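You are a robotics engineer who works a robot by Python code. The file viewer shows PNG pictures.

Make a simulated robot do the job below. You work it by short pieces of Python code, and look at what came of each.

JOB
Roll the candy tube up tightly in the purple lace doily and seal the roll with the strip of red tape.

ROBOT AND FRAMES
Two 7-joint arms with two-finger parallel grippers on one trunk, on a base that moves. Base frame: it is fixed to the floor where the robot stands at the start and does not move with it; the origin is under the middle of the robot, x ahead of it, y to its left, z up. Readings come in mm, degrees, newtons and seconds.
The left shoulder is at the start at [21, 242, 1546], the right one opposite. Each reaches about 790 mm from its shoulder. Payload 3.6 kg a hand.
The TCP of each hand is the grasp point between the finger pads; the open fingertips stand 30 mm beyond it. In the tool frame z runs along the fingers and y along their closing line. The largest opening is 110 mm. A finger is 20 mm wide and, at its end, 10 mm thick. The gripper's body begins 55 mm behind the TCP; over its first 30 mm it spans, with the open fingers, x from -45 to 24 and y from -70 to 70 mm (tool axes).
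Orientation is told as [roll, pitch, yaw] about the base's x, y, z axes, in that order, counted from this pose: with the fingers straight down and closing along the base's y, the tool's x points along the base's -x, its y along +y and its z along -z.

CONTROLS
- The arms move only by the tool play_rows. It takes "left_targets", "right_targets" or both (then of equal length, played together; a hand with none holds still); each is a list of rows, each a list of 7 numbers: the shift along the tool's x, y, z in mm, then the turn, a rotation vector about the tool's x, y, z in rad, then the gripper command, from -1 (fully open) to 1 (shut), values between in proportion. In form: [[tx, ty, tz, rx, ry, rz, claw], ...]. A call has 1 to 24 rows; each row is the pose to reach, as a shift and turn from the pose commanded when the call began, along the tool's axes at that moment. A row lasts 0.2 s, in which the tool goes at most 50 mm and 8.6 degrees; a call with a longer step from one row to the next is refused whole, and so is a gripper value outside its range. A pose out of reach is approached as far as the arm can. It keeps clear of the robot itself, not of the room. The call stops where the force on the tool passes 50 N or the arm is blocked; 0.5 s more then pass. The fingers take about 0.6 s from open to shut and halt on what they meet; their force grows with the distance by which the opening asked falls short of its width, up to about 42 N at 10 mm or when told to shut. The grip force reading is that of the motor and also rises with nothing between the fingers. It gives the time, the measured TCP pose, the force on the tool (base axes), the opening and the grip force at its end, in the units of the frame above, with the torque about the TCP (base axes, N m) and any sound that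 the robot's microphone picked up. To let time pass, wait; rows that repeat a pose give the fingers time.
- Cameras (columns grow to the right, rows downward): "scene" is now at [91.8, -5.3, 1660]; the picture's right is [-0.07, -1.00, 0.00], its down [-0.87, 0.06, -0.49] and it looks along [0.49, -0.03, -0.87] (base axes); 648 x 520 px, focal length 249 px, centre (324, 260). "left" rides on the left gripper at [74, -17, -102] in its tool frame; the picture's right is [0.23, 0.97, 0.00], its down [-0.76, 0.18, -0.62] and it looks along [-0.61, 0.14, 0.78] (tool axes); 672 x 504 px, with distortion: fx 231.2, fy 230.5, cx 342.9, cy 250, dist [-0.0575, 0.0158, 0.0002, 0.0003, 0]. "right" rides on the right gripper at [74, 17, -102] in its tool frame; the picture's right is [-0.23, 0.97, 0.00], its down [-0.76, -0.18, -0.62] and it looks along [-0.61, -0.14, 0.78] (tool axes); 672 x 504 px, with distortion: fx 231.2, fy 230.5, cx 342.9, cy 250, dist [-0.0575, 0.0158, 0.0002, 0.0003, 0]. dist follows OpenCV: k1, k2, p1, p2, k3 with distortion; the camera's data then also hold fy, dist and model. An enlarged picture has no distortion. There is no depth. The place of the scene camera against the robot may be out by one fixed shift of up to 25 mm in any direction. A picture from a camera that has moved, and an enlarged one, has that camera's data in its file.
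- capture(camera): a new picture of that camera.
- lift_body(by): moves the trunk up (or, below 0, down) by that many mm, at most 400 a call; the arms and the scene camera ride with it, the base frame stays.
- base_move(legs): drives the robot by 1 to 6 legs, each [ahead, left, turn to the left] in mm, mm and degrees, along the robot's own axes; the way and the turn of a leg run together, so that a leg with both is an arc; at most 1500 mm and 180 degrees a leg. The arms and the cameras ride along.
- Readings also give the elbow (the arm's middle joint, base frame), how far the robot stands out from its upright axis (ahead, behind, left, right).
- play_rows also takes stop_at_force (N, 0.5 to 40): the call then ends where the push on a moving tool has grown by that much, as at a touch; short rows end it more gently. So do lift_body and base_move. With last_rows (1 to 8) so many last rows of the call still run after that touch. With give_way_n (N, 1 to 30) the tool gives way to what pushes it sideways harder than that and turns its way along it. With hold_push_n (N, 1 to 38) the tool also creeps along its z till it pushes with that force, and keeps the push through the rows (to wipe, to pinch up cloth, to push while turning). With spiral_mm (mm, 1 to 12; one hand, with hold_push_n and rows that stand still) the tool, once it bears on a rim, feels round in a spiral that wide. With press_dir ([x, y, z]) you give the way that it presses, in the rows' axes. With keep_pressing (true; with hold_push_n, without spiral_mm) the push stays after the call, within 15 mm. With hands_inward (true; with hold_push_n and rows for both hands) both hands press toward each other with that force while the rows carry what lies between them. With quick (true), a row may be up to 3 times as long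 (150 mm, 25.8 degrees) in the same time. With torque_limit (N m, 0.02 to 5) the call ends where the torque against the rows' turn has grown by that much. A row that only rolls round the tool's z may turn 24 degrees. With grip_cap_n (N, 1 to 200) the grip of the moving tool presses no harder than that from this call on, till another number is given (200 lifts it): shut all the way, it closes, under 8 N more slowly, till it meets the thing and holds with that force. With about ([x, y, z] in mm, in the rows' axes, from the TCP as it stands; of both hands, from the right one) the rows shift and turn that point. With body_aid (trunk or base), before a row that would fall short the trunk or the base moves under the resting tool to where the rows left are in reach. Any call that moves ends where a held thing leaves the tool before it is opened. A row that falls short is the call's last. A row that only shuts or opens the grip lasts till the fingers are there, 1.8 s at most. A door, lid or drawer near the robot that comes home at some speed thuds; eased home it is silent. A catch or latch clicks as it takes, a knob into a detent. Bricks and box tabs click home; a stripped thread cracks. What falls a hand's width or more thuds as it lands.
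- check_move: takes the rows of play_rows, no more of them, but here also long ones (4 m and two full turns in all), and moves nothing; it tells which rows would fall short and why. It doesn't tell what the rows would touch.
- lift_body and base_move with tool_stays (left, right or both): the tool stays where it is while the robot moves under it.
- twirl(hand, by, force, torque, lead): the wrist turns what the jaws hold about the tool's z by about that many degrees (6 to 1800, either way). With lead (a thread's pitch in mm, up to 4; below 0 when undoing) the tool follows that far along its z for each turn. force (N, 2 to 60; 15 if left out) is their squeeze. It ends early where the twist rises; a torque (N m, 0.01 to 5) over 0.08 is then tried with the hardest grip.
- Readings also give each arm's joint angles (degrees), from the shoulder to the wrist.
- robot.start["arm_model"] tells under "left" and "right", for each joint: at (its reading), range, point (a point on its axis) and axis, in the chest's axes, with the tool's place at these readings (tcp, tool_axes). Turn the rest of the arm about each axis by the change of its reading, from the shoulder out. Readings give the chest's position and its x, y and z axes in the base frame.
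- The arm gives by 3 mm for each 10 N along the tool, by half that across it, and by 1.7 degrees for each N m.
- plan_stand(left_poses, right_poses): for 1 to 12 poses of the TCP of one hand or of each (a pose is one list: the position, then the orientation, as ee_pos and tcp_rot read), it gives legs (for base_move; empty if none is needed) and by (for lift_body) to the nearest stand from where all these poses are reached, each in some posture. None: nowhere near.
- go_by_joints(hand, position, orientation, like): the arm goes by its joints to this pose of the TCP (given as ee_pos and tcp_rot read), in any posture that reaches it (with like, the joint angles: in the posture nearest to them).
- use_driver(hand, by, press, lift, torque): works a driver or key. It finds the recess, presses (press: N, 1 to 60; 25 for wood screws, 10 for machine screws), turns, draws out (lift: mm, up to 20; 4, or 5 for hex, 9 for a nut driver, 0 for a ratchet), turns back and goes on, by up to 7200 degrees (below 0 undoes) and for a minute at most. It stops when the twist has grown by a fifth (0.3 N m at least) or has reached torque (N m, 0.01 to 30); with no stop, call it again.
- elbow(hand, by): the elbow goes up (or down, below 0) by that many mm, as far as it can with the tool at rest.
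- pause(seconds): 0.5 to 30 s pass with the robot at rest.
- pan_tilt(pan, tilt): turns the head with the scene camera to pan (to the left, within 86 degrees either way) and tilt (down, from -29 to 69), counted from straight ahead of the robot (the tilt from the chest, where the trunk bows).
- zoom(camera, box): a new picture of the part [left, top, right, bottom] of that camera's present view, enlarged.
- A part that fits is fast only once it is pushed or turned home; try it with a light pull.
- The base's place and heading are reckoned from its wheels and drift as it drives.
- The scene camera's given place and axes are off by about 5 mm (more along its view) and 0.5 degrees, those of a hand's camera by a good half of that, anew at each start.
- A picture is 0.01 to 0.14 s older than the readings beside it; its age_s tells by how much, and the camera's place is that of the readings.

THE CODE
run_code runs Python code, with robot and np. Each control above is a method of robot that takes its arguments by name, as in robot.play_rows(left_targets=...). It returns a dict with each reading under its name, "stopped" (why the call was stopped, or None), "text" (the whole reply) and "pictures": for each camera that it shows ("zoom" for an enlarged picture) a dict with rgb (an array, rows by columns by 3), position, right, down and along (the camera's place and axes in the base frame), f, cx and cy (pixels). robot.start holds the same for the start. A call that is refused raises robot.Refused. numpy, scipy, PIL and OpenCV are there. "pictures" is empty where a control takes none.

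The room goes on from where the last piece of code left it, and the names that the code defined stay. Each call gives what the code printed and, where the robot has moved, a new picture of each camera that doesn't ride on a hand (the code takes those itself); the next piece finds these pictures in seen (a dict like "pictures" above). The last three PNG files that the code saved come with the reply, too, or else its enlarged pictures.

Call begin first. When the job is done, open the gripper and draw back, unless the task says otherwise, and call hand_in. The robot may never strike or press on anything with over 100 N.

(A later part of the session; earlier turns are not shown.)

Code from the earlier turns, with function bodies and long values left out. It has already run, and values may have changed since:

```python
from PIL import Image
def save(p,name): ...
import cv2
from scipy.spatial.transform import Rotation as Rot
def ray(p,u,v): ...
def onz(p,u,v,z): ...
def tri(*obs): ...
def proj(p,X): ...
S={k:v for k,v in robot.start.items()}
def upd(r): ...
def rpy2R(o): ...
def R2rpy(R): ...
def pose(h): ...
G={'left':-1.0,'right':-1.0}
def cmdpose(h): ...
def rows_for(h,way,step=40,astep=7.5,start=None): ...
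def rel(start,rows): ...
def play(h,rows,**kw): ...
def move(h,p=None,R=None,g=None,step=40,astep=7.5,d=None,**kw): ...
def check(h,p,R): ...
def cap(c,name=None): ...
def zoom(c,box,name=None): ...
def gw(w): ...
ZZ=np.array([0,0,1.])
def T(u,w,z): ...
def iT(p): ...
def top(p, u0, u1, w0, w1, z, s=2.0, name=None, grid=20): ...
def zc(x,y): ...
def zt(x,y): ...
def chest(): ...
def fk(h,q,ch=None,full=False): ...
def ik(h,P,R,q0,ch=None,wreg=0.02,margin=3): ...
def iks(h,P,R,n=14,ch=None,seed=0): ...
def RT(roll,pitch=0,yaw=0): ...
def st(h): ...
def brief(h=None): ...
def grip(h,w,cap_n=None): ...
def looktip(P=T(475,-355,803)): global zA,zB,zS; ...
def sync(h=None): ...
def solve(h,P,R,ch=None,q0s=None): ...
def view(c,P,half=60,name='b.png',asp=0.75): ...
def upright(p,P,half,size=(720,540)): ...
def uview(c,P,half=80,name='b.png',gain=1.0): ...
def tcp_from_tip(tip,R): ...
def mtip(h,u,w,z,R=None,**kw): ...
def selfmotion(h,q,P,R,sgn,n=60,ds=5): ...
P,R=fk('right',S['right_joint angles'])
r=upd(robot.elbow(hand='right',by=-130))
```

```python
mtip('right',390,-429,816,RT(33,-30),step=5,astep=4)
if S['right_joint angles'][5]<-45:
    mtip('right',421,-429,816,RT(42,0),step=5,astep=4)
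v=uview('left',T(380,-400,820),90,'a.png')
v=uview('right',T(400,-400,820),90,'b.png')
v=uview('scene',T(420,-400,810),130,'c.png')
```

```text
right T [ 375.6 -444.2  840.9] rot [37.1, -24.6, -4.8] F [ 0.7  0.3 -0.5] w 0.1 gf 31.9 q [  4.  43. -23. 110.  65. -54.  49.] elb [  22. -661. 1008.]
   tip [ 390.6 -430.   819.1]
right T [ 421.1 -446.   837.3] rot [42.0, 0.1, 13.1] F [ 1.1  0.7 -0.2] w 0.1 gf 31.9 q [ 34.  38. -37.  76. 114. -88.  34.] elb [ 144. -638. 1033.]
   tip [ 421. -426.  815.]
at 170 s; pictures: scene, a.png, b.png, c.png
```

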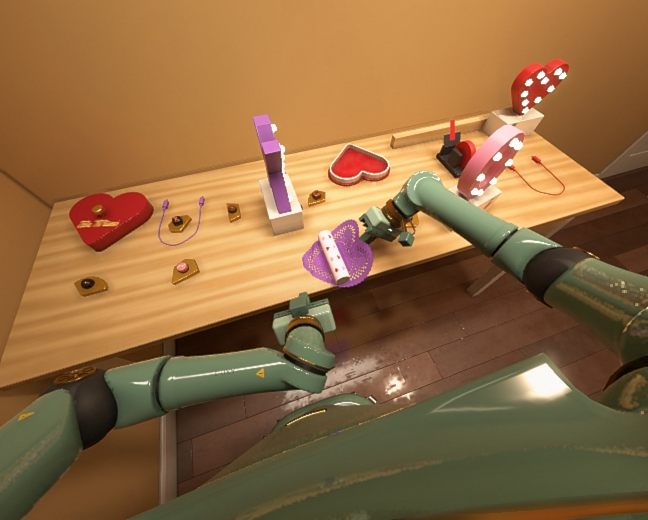

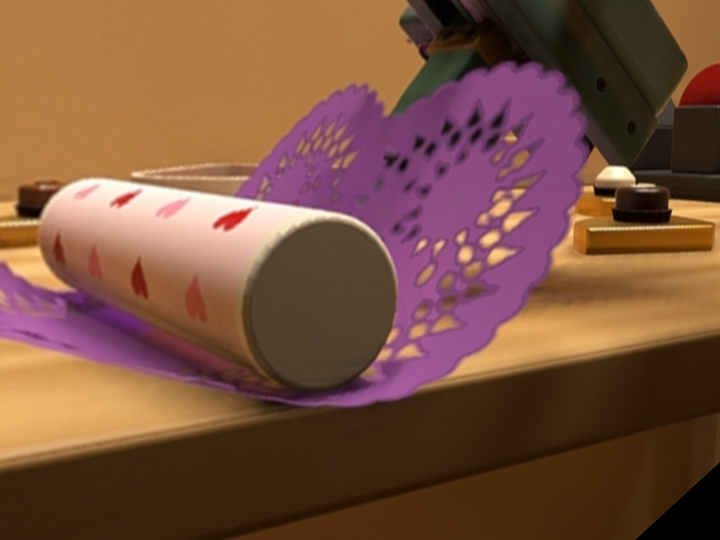

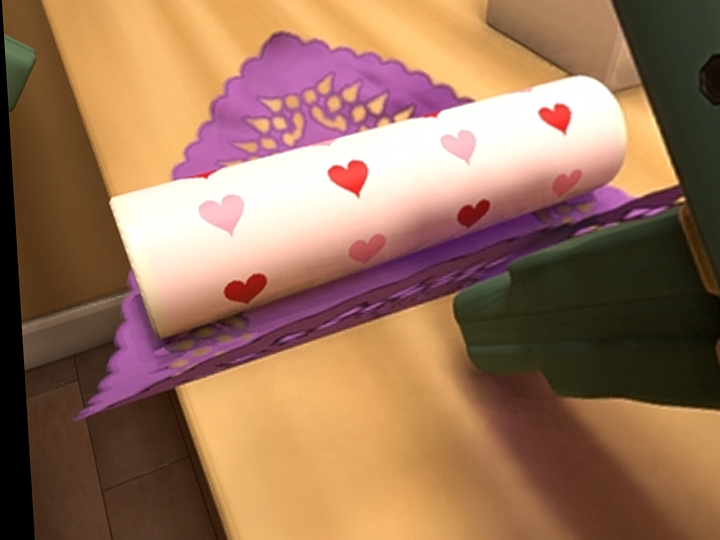

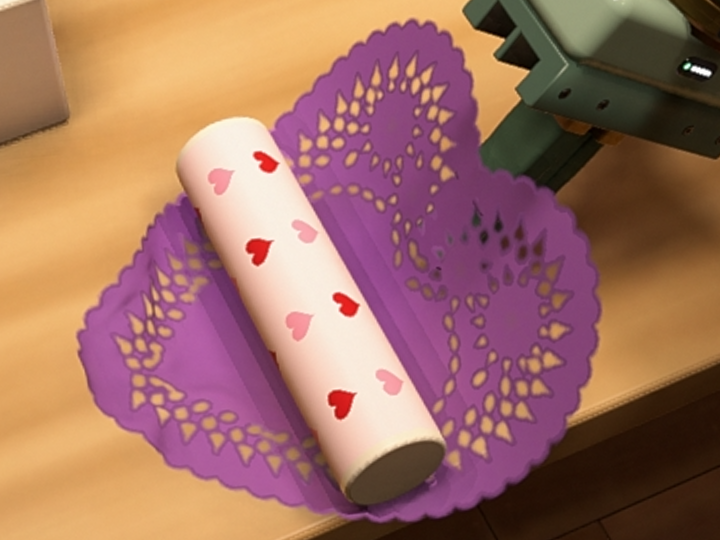

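```python
def draw_cyl(v,A,B,r=19.5,name=None,col=(0,255,0)):
    im=v['rgb'].copy();A=np.array(A);B=np.array(B);ax=(B-A)/np.linalg.norm(B-A)
    e1=np.cross(ax,ZZ);e1/=np.linalg.norm(e1);e2=np.cross(e1,ax)
    t=np.linspace(0,2*np.pi,60)
    for C in(A,B):
        q=proj(v,C+r*(np.cos(t)[:,None]*e1+np.sin(t)[:,None]*e2))
        cv2.polylines(im,[(q*16).astype(np.int32)],False,col,1,cv2.LINE_AA,4)
    if name: Image.fromarray(im).save(name)
    return im
va=uview('left',T(380,-400,820),90,None)
vb=uview('right',T(400,-400,820),90,None)
vc=uview('scene',T(420,-400,810),130,None)
print('near end',[ (iT(x[0]).round(1),x[1]) for x in [tri((va,322,303),(vb,135,268))]])
for nm,a,b in [('heart',(233,217),(222,213)),('heart2',(174,208),(348,176))]:
    X,e=tri((va,*a),(vb,*b));print(nm,iT(X).round(1),e)
A=T(347,-371,820);B=T(497,-371,820)
draw_cyl(va,A,B,name='a.png');draw_cyl(vb,A,B,name='b.png');draw_cyl(vc,A,B,name='c.png');
```

```text
near end [(array([ 350.3, -371.3,  818.7]), [0.8, 0.8])]
heart [ 376.5 -367.4  830.9] [5.7, 5.7]
heart2 [ 412.7 -367.7  830.6] [4.9, 4.9]
at 170 s; pictures: a.png, b.png, c.png
```

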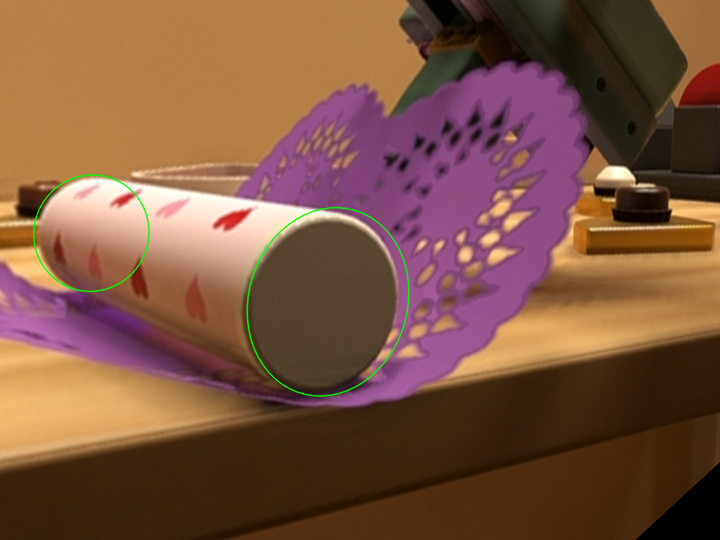

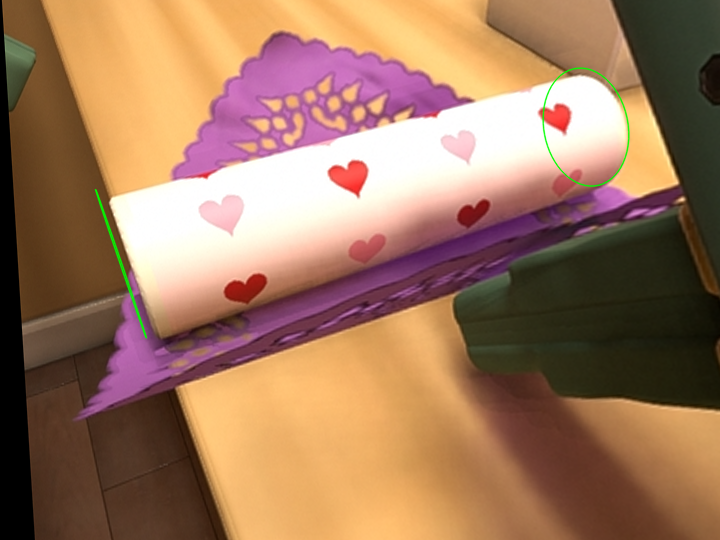

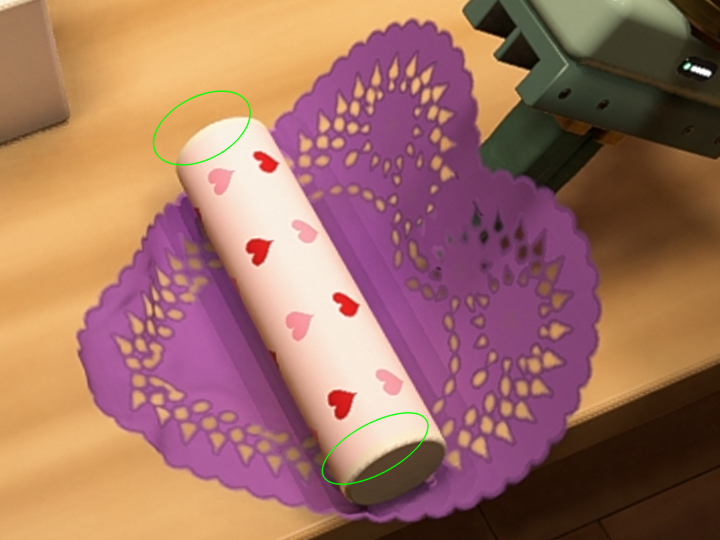

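```python
TC=dict(u=424.,w=-371.,z=819.8)
def fpose(fx,fz,roll,Wd,u=None):
    R=RT(roll);F=T(u or TC['u'],TC['w']+fx,TC['z']+fz)
    return (F-30*R[:,2]-Wd/2*R[:,1],R,gw(Wd) if Wd>0 else 1.0)
def path(h,way,step=3,astep=2,**kw):
    # grip is interpolated, too
    rows=[];st_=cmdpose(h);g0=G[h]
    for w_ in way:
        rr=rows_for(h,[w_],step,astep,start=st_)
        rows+=[(p,R,g0+(w_[2]-g0)*(i+1)/len(rr)) for i,(p,R,g) in enumerate(rr)]
        st_=(w_[0],w_[1]);g0=w_[2]
    r=play(h,rows,**kw);st(h);return r
def views(P=None,half=80):
    global va,vb,vc
    if P is None: P=(TC['u'],TC['w'],TC['z'])
    va=uview('left',T(P[0]-55,P[1],P[2]+5),half,'a.png')
    vb=uview('right',T(P[0]-25,P[1],P[2]),half+10,'b.png')
    vc=uview('scene',T(P[0],P[1],P[2]),120,'c.png')
sync()
path('right',[fpose(-38,10,42,0),fpose(-24,25,42,20)])
views()
```

```text
right T [ 423.3 -423.6  861.5] rot [41.7, 0.2, 13.0] F [-0.2 -0.8  0.2] w 19.9 gf 0.1 q [ 36.  38. -38.  81. 113. -88.  41.] elb [ 149. -638. 1037.]
at 172 s; pictures: scene, a.png, b.png, c.png
```

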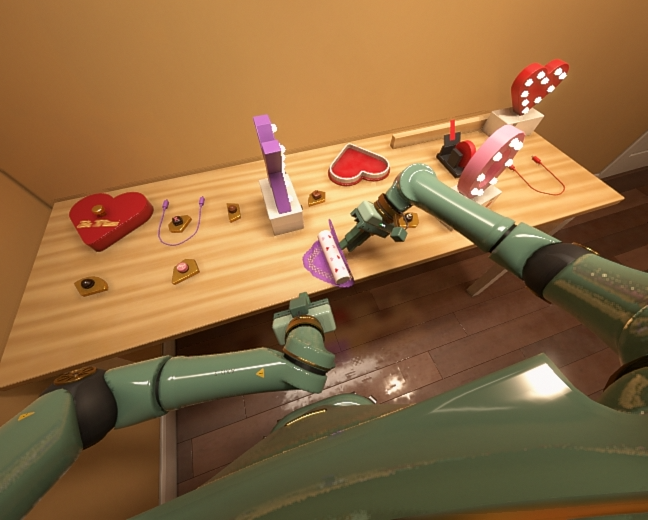

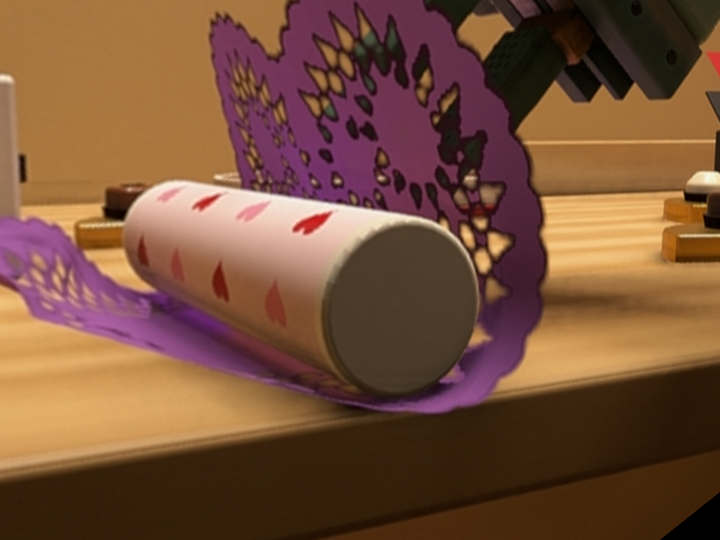

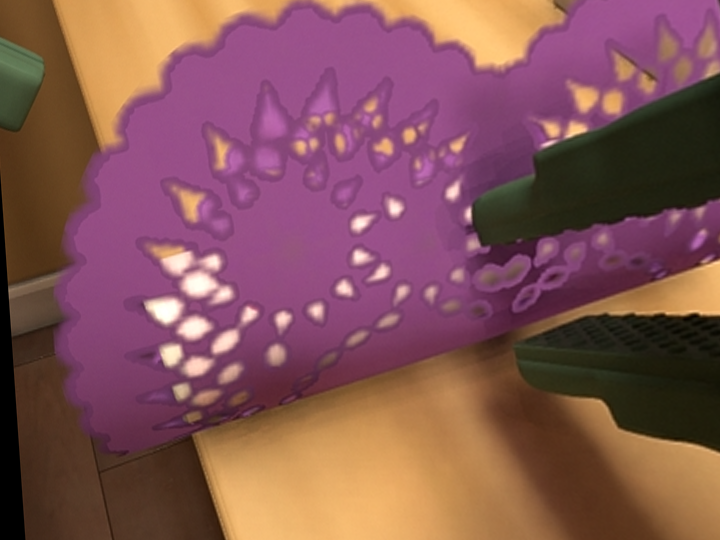

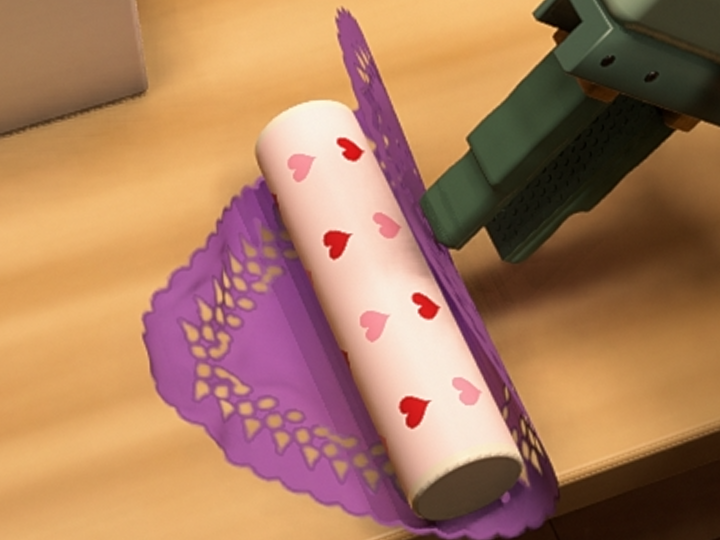

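```python
path('right',[fpose(-10,29,42,38),fpose(4,27,40,50)])
views()
```

```text
right T [ 421.6 -406.   852.6] rot [40.0, 0.0, 13.0] F [-0.3  0.3 -0.1] w 49.8 gf 0.2 q [ 36.  37. -40.  82. 109. -86.  43.] elb [ 153. -628. 1028.]
at 175 s; pictures: scene, a.png, b.png, c.png
```

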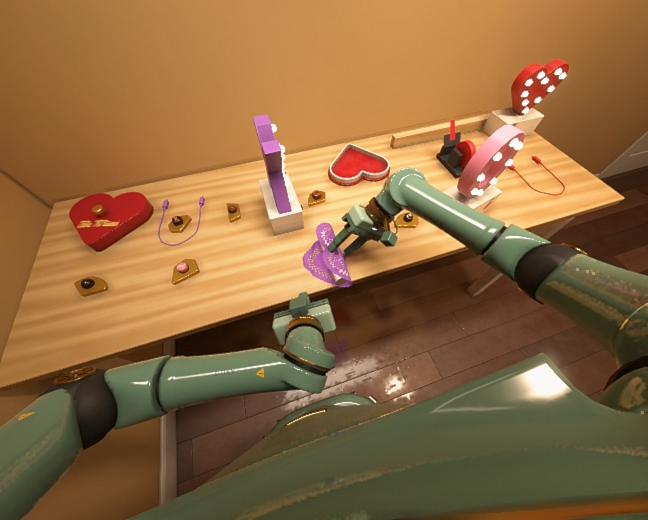

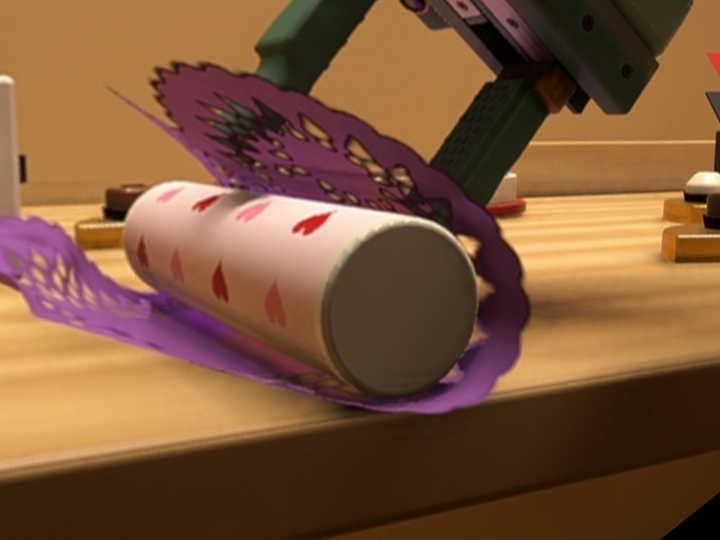

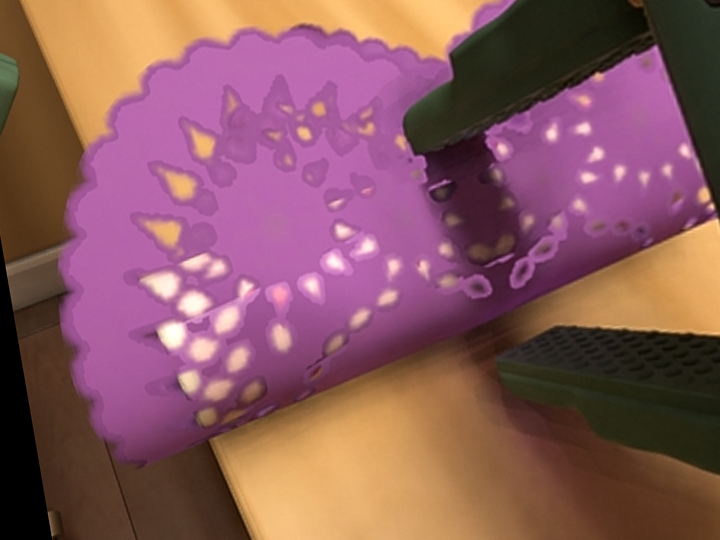

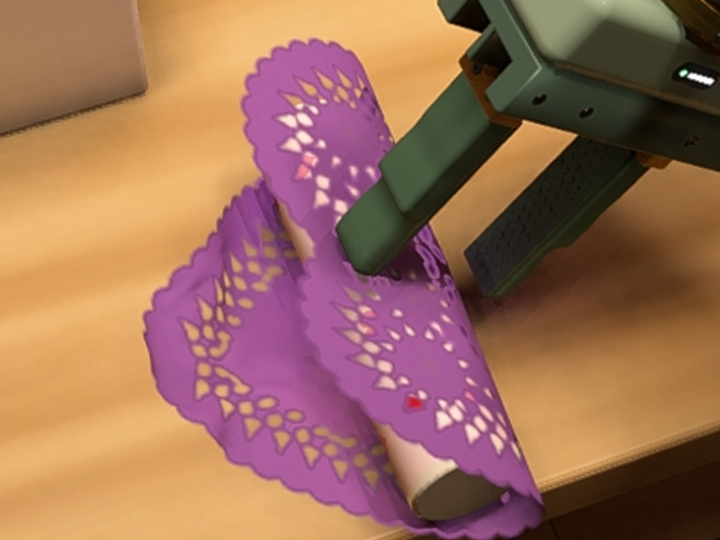

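```python
path('right',[fpose(10,23.5,36,47),fpose(15.5,18,32,45)],step=2)
views()
```

```text
right T [ 422.4 -392.   851.3] rot [32.1, -0.1, 13.0] F [0.3 0.  0.1] w 45.3 gf 0.3 q [ 39.  36. -45.  85. 101. -88.  52.] elb [ 165. -621. 1035.]
at 177 s; pictures: scene, a.png, b.png, c.png
```

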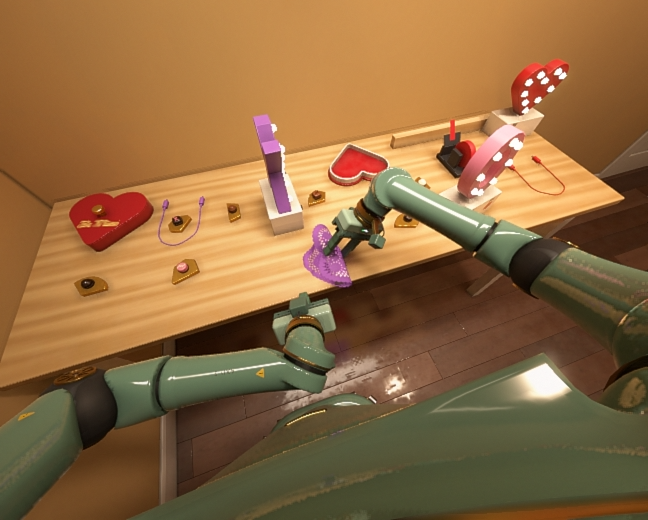

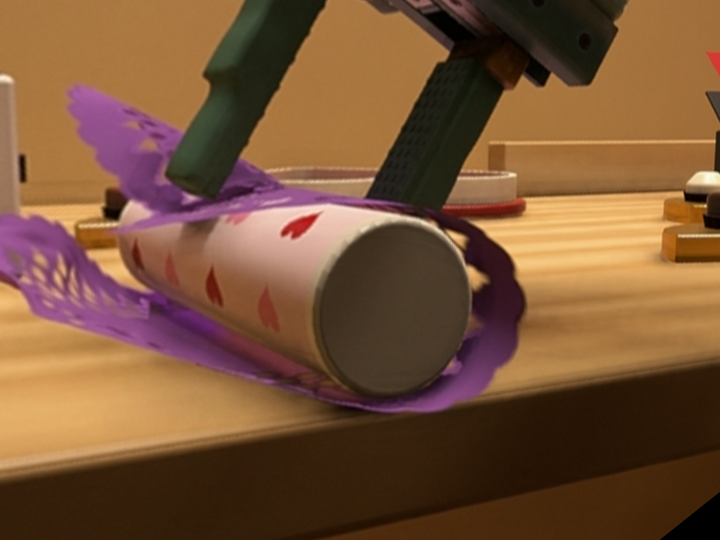

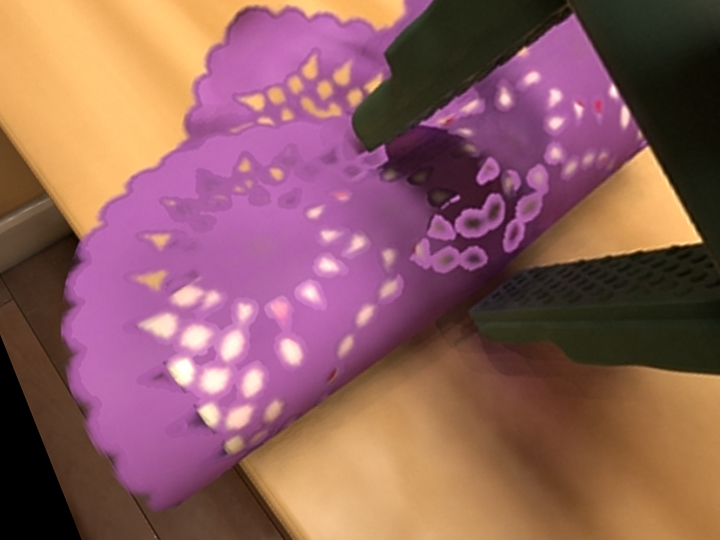

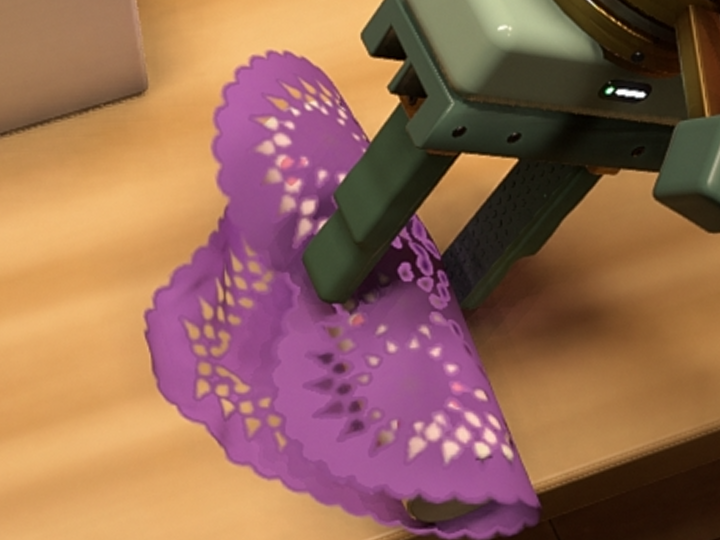

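```python
vc=uview('scene',T(415,-365,830),60,'c.png',1.2)
va=uview('left',T(410,-360,835),55,'a.png',1.2)
vb=uview('right',T(420,-365,835),50,'b.png',1.2)
```

```text
at 177 s; pictures: c.png, a.png, b.png
```

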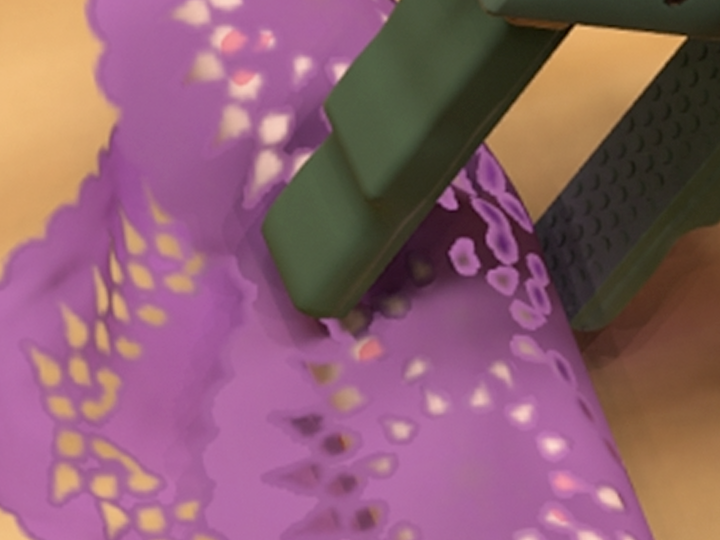

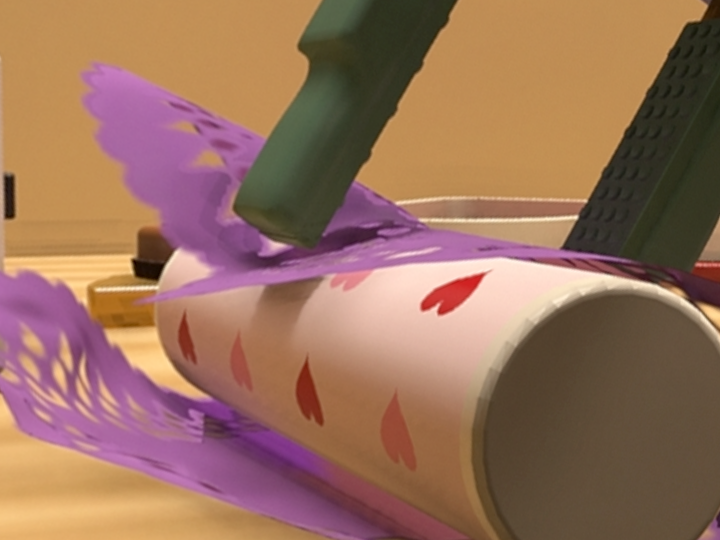

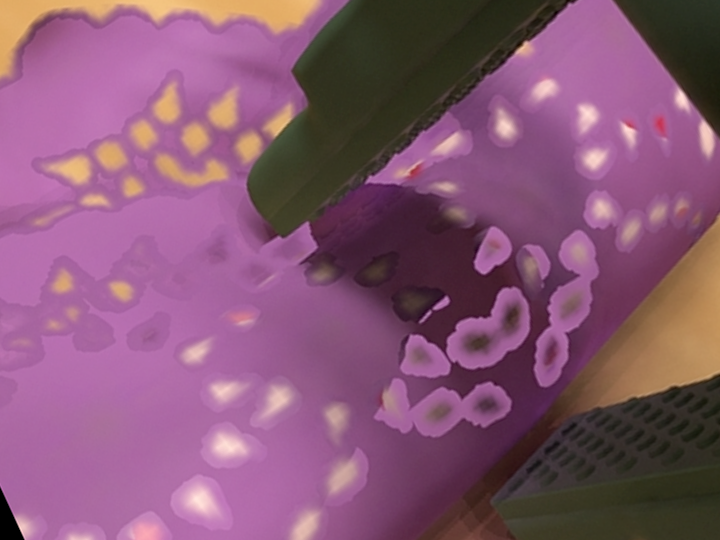

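```python
path('right',[fpose(4,28,40,48),fpose(-14,32,42,38)],step=3)
views()
```

```text
right T [ 423.1 -417.9  861.2] rot [41.7, -0.2, 13.0] F [-0.  -0.2 -0.1] w 37.7 gf 0.1 q [ 36.  38. -39.  82. 112. -87.  41.] elb [ 148. -637. 1036.]
at 180 s; pictures: scene, a.png, b.png, c.png
```

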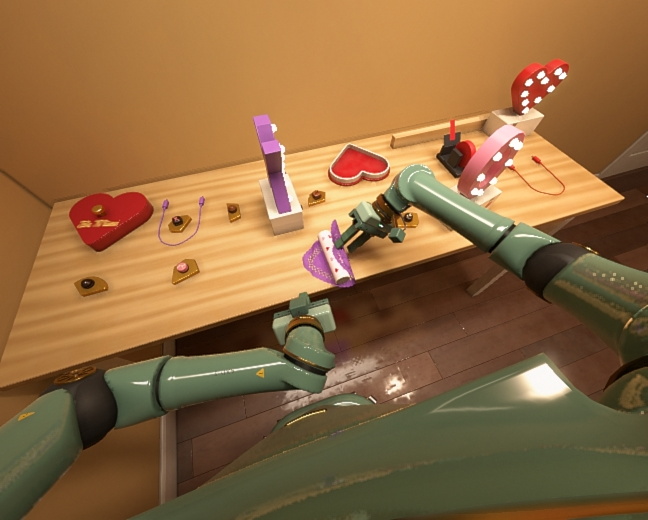

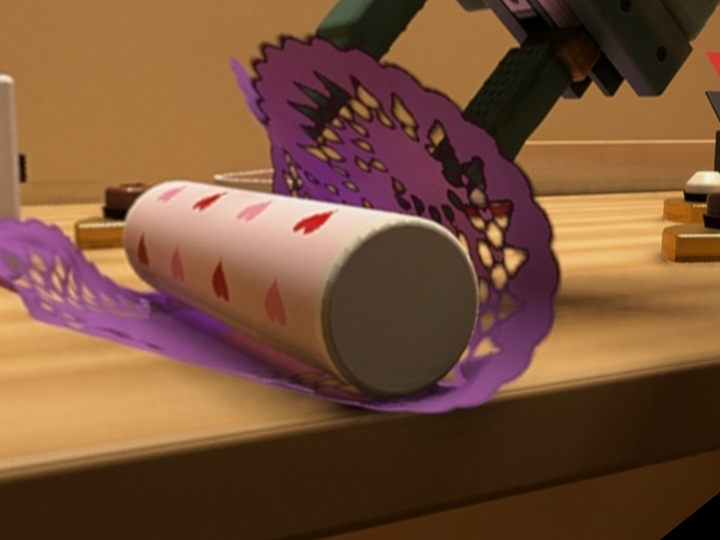

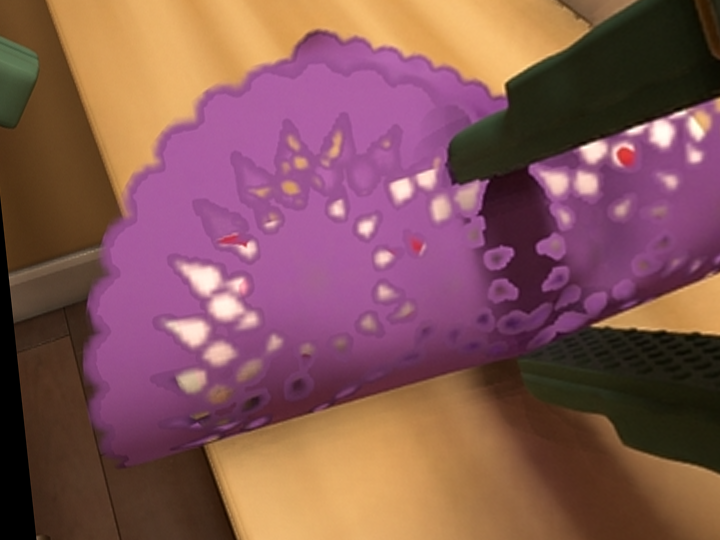

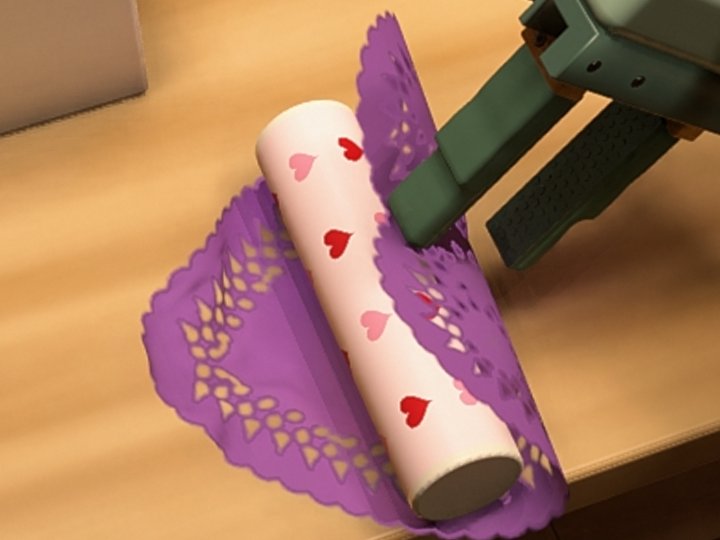

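```python
path('right',[fpose(-32,26,42,15),fpose(-46,6,42,0),fpose(-52,-2,42,0)],step=3)
views()
```

```text
right T [ 422.8 -443.   840.2] rot [41.8, -0.1, 12.9] F [ 0.6  0.1 -0.3] w 0.0 gf 32.1 q [ 35.  39. -38.  76. 114. -87.  35.] elb [ 148. -640. 1035.]
at 183 s; pictures: scene, a.png, b.png, c.png
```

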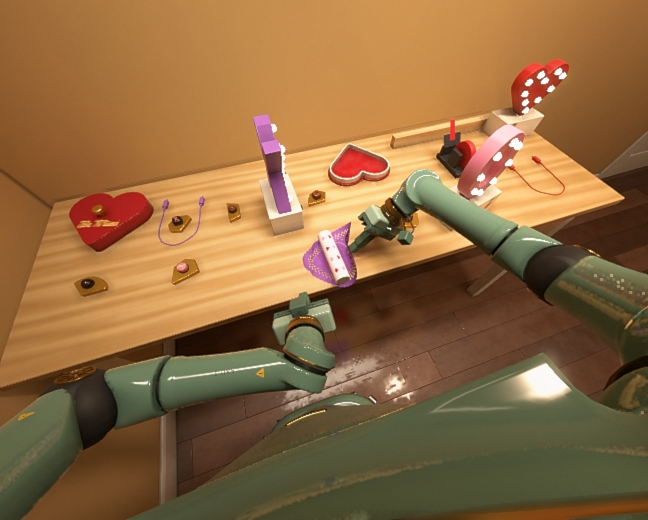

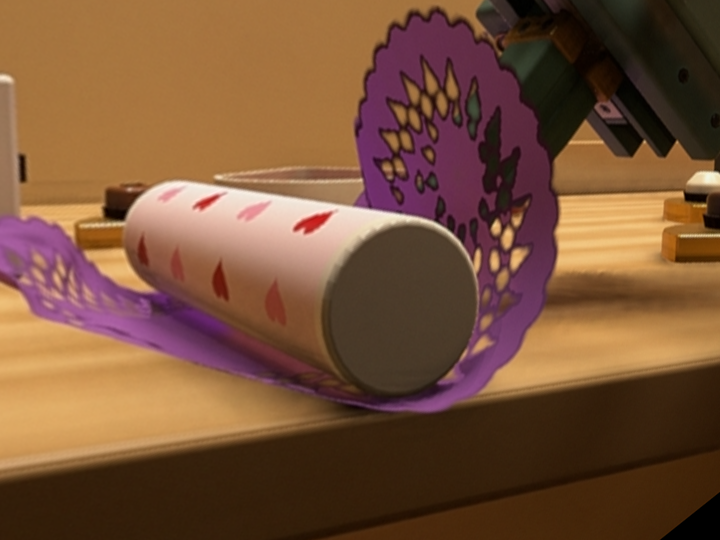

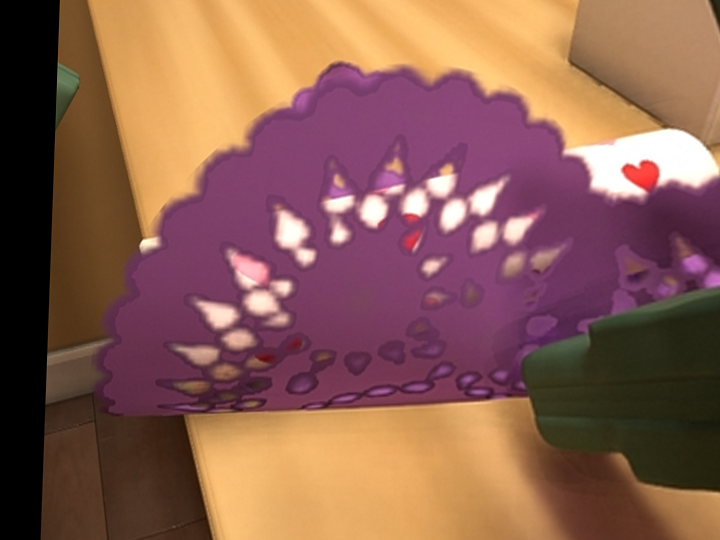

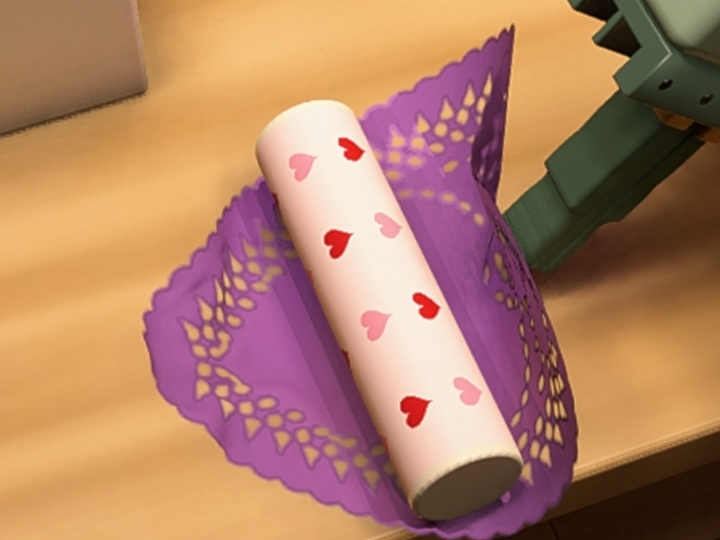

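```python
path('right',[fpose(-80,-2,42,0)],step=4)
va=uview('left',T(390,-400,825),90,'a.png')
vb=uview('right',T(424,-410,825),120,'b.png')
vc=uview('scene',T(424,-390,820),120,'c.png')
```

```text
right T [ 423.3 -472.4  840.7] rot [41.8, -0.1, 12.9] F [-0.3  0.4 -0.2] w 0.0 gf 32.7 q [ 35.  40. -36.  74. 117. -89.  32.] elb [ 141. -647. 1040.]
at 185 s; pictures: scene, a.png, b.png, c.png
```

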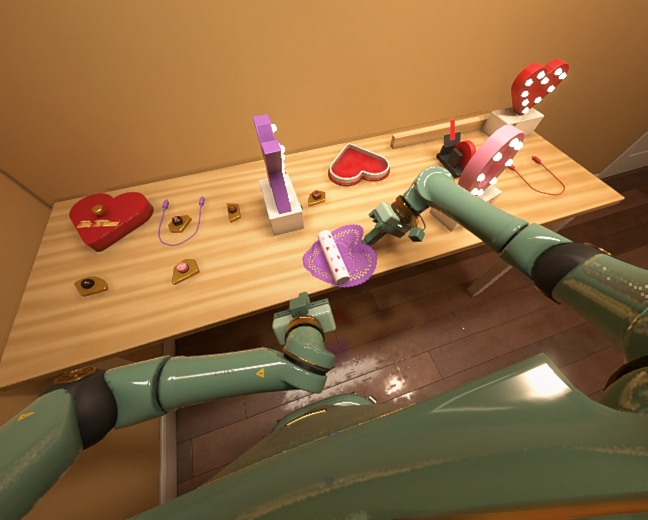

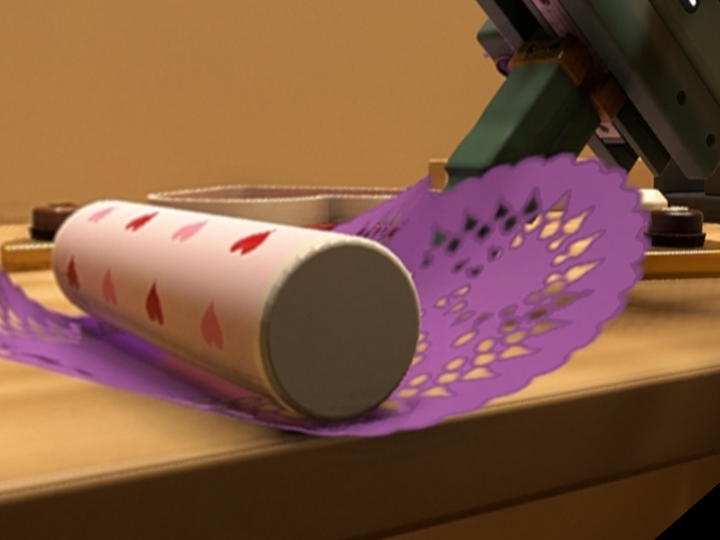

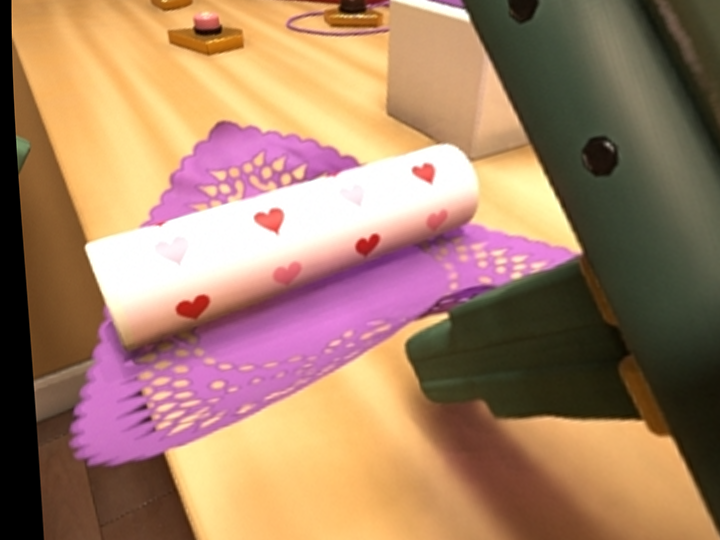

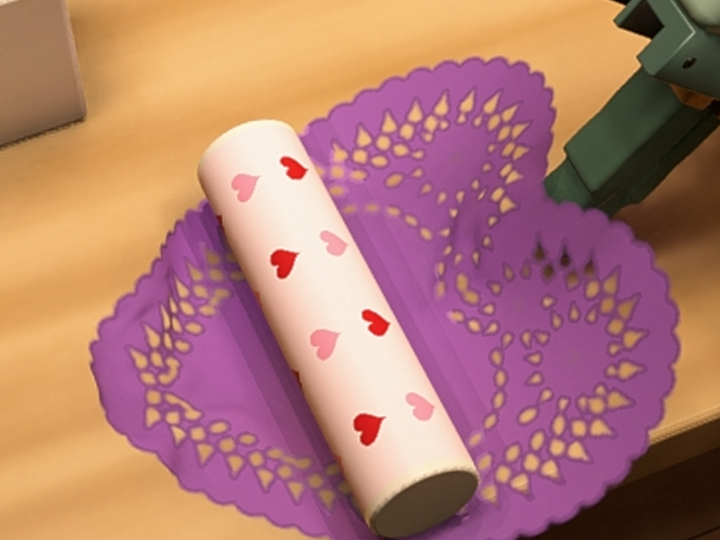

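```python
PL=-55.
def upose(h,roll,w,z,u=None,depth=None,Wd=None,pitch=None):
    """tube centre at (w,z); u = where the finger crosses the tube's centre plane"""
    if pitch is None: pitch=PL if h=='left' else 0.
    if u is None: u=382. if h=='left' else 464.
    if depth is None: depth=5.
    R=RT(roll,pitch); rad=RT(roll)[:,2]
    d=depth-10*abs(np.sin(np.radians(pitch)))   # depth of the tip's middle
    tip=T(u,w,z)+rad*d
    return (tip-30*R[:,2],R,G[h] if Wd is None else (gw(Wd) if Wd>0 else 1.0))
c,Rc=chest()
for du,dw,dz in[(0,0,0),(20,-40,0),(20,0,0),(0,0,30)]:
    ch=(c+T(du,dw,dz),Rc);print('--',du,dw,dz)
    for h in('left','right'):
        q=S[h+'_joint angles']
        for roll,w,z in[(15,-400,850),(15,-359,820),(0,-352,832),(-25,-345,835),(-45,-338,835),(-28,-340,820),(-28,-290,820),(-45,-240,830)]:
            P,R,g=upose(h,roll,w,z)
            q,e=ik(h,P,R,q,ch)
            pts=fk(h,q,ch,True)[2]
            print(h,roll,w,q.round(),round(e,1),iT(pts[3]).round(),iT(pts[5]).round())
```

```text
-- 0 0 0
left 15 -400 [  42.  -20.  -90.   67.   16. -109.  114.] 29.2 [ 174. -108. 1017.] [ 199. -394.  980.]
left 15 -359 [  39.  -20.  -90.   61.   13. -109.  116.] 3.7 [ 162. -108. 1008.] [ 201. -387.  946.]
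left 0 -352 [  39.  -12.  -88.   75.   11. -105.  123.] 0.0 [171. -66. 995.] [ 202. -352.  961.]
left -25 -345 [ 39.  -0. -89.  88.   1. -88. 137.] 0.0 [178.  -4. 984.] [ 202. -290.  952.]
left -45 -338 [ 38.   7. -91.  91. -13. -72. 154.] 0.0 [174.  37. 979.] [ 202. -247.  926.]
left -28 -340 [ 38.   1. -90.  86.  -2. -83. 140.] 0.0 [175.   5. 981.] [ 202. -279.  934.]
left -28 -290 [ 38.  11. -90.  95.  -2. -83. 140.] 0.0 [175.  55. 982.] [ 202. -229.  934.]
left -45 -240 [ 38.  24. -90. 104. -17. -68. 155.] 0.0 [163. 129. 992.] [ 202. -149.  921.]
right 15 -400 [  51.   31.  -51.   80.   96. -102.   66.] 0.0 [ 212. -598. 1060.] [ 464. -456. 1058.]
right 15 -359 [ 50.  25. -53.  75.  90. -98.  65.] 0.0 [ 218. -567. 1045.] [ 464. -415. 1028.]
right 0 -352 [  56.   20.  -61.   75.   87. -111.   81.] 0.0 [ 243. -538. 1060.] [ 464. -352. 1047.]
right -25 -345 [  61.    6.  -72.   61.   85. -131.   97.] 0.0 [ 266. -461. 1074.] [ 464. -254. 1030.]
right -45 -338 [  64.  -12.  -80.   32.   78. -134.   96.] 0.0 [ 259. -363. 1089.] [ 464. -186.  987.]
right -28 -340 [  61.    2.  -74.   54.   82. -128.   95.] 0.0 [ 265. -439. 1073.] [ 464. -239. 1010.]
right -28 -290 [  63.   -9.  -75.   41.   79. -124.   92.] 0.0 [ 263. -383. 1086.] [ 464. -189. 1010.]
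right -45 -240 [  66.  -20.  -90.   30.   85. -127.   98.] 37.6 [ 250. -323. 1105.] [ 431. -121. 1004.]
-- 20 -40 0
left 15 -400 [  43.  -20.  -94.   68.   25. -122.  124.] 0.0 [ 195. -147. 1017.] [ 202. -433.  975.]
left 15 -359 [  42.  -12.  -96.   74.   24. -120.  126.] 0.0 [ 199. -109. 1001.] [ 202. -392.  945.]
left 0 -352 [  43.   -4.  -95.   87.   20. -114.  133.] 0.0 [211. -65. 997.] [ 202. -352.  961.]
left -25 -345 [ 45.   7. -98.  98.   7. -95. 147.] 0.0 [219.  -5. 998.] [ 202. -290.  952.]
left -45 -338 [  44.   14. -101.  100.   -9.  -80.  165.] 0.0 [215.  33. 999.] [ 202. -247.  926.]
left -28 -340 [  44.    8. -100.   96.    3.  -91.  151.] 0.0 [217.   3. 996.] [ 202. -279.  934.]
left -28 -290 [  45.   17. -101.  104.    2.  -90.  152.] 0.0 [ 217.   51. 1004.] [ 202. -229.  934.]
left -45 -240 [  46.   31. -104.  110.  -16.  -75.  168.] 0.0 [ 204.  122. 1024.] [ 202. -149.  921.]
right 15 -400 [  49.   29.  -53.   85.   93. -103.   73.] 0.0 [ 231. -627. 1050.] [ 464. -456. 1058.]
right 15 -359 [ 48.  22. -55.  80.  87. -99.  72.] 0.0 [ 236. -593. 1036.] [ 464. -415. 1028.]
right 0 -352 [  55.   16.  -63.   78.   86. -113.   87.] 0.0 [ 263. -560. 1053.] [ 464. -352. 1047.]
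right -25 -345 [  61.    1.  -74.   61.   88. -134.  104.] 0.0 [ 284. -477. 1072.] [ 464. -254. 1030.]
right -45 -338 [  63.  -19.  -82.   27.   80. -134.   99.] 0.0 [ 267. -369. 1094.] [ 464. -186.  987.]
right -28 -340 [  61.   -3.  -76.   54.   84. -131.  101.] 0.0 [ 282. -455. 1072.] [ 464. -239. 1010.]
right -28 -290 [  63.  -14.  -77.   38.   81. -124.   96.] 0.0 [ 276. -394. 1090.] [ 464. -189. 1010.]
right -45 -240 [  65.  -20.  -90.   37.   88. -131.  106.] 50.6 [ 268. -363. 1101.] [ 425. -138. 1011.]
-- 20 0 0
left 15 -400 [  39.  -20.  -90.   69.   15. -113.  115.] 28.1 [ 182. -108. 1008.] [ 200. -395.  979.]
left 15 -359 [  37.  -20.  -90.   63.   12. -112.  118.] 1.9 [ 170. -107. 1001.] [ 202. -390.  945.]
left 0 -352 [  37.  -12.  -88.   77.   10. -108.  124.] 0.0 [180. -65. 987.] [ 202. -352.  961.]
left -25 -345 [ 37.   0. -90.  90.   1. -91. 138.] 0.0 [188.  -2. 978.] [ 202. -290.  952.]
left -45 -338 [ 37.   8. -92.  93. -14. -75. 155.] 0.0 [186.  38. 975.] [ 202. -247.  926.]
left -28 -340 [ 37.   2. -91.  89.  -3. -86. 141.] 0.0 [186.   7. 976.] [ 202. -279.  934.]
left -28 -290 [ 37.  11. -91.  98.  -3. -86. 142.] 0.0 [187.  57. 976.] [ 202. -229.  934.]
left -45 -240 [ 36.  25. -92. 106. -18. -71. 157.] 0.0 [177. 132. 990.] [ 202. -149.  921.]
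right 15 -400 [  48.   33.  -51.   86.   95. -103.   69.] 0.0 [ 219. -610. 1055.] [ 464. -456. 1058.]
right 15 -359 [ 47.  27. -53.  81.  89. -99.  68.] 0.0 [ 226. -579. 1040.] [ 464. -415. 1028.]
right 0 -352 [  54.   22.  -61.   81.   87. -113.   85.] 0.0 [ 253. -550. 1054.] [ 464. -352. 1047.]
right -25 -345 [  60.    8.  -74.   68.   90. -134.  104.] 0.0 [ 282. -476. 1070.] [ 464. -254. 1030.]
right -45 -338 [  62.   -7.  -81.   44.   87. -145.  109.] 0.0 [ 279. -390. 1076.] [ 464. -186.  987.]
right -28 -340 [  59.    5.  -75.   62.   86. -133.  102.] 0.0 [ 280. -455. 1065.] [ 464. -239. 1010.]
right -28 -290 [  61.   -5.  -76.   51.   83. -130.  101.] 0.0 [ 280. -404. 1074.] [ 464. -189. 1010.]
right -45 -240 [  65.  -20.  -90.   32.   88. -131.  103.] 28.7 [ 267. -323. 1100.] [ 440. -114.  999.]
-- 0 0 30
left 15 -400 [  40.  -20.  -90.   62.   11. -103.  113.] 32.7 [ 163. -108. 1039.] [ 198. -389.  982.]
left 15 -359 [  37.  -20.  -90.   56.    7. -102.  115.] 9.2 [ 152. -107. 1032.] [ 200. -380.  948.]
left 0 -352 [ 37. -13. -88.  68.   5. -98. 122.] 0.0 [ 159.  -72. 1019.] [ 202. -352.  961.]
left -25 -345 [ 36.  -1. -89.  81.  -4. -82. 137.] 0.0 [ 165.   -8. 1006.] [ 202. -290.  952.]
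left -45 -338 [ 35.   6. -90.  84. -19. -67. 156.] 0.0 [ 161.   30. 1002.] [ 202. -247.  926.]
left -28 -340 [ 36.   0. -90.  80.  -8. -77. 141.] 0.0 [ 1.630e+02 -1.000e+00  1.004e+03] [ 202. -279.  934.]
left -28 -290 [ 36.   9. -90.  89.  -8. -77. 141.] 0.0 [ 163.   49. 1004.] [ 202. -229.  934.]
left -45 -240 [ 35.  23. -90.  97. -23. -63. 157.] 0.0 [ 152.  121. 1013.] [ 202. -149.  921.]
right 15 -400 [ 49.  29. -50.  76.  92. -98.  61.] 0.0 [ 208. -589. 1078.] [ 464. -456. 1058.]
right 15 -359 [ 48.  23. -52.  70.  86. -94.  60.] 0.0 [ 214. -556. 1066.] [ 464. -415. 1028.]
right 0 -352 [  53.   18.  -60.   70.   81. -106.   76.] 0.0 [ 236. -528. 1078.] [ 464. -352. 1047.]
right -25 -345 [  58.    3.  -69.   55.   76. -124.   91.] 0.0 [ 257. -447. 1091.] [ 464. -254. 1030.]
right -45 -338 [  63.  -20.  -86.   14.   71. -116.   83.] 2.9 [ 243. -323. 1123.] [ 461. -188.  989.]
right -28 -340 [ 66. -20. -89.   5.  81. -99.  67.] 20.4 [ 250. -323. 1134.] [ 488. -228.  999.]
right -28 -290 [  66.  -13.  -89.   30.   84. -109.   85.] 0.0 [ 261. -361. 1125.] [ 464. -189. 1010.]
right -45 -240 [  64.  -20.  -90.   29.   79. -120.   95.] 45.6 [ 243. -323. 1123.] [ 424. -128. 1010.]
at 185 s; pictures: none, as the robot has not moved
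```

```python
move('left',T(335,-275,860),RT(-15,-50)); sync()
r=upd(robot.base_move(legs=[[25,-20,0]],tool_stays='both')); sync(); print(r['stopped'],iT(S['chest position'])); brief()
va=uview('left',T(390,-390,825),90,None)
vb=uview('right',T(424,-400,825),120,None)
A=T(350,-371,819.5);B=T(498,-371,819.5)
draw_cyl(va,A,B,name='a.png');draw_cyl(vb,A,B,name='b.png');
```

```text
left T [ 336.  -275.6  859.2] rot [-23.0, -47.6, 30.7] F [ 0.1 -0.  -0.2] w 0.1 gf 32.2 q [  46.    8.  -95.  102.   20. -103.  139.] elb [ 204.   42. 1004.]
None [  10.35137644 -235.66872725 1245.8       ]
left T [ 337.1 -276.6  859.4] rot [-22.9, -47.7, 30.4] F [ 0.6 -0.  -0.3] w 0.1 gf 33.0 q [  43.   12.  -96.  108.   18. -106.  140.] elb [217.  45. 996.]
right T [ 424.  -472.5  840.8] rot [41.8, -0.1, 12.9] F [ 0.4 -0.2  0.1] w 0.0 gf 32.4 q [ 31.  43. -37.  82. 114. -85.  35.] elb [ 149. -677. 1034.]
at 188 s; pictures: scene, a.png, b.png
```

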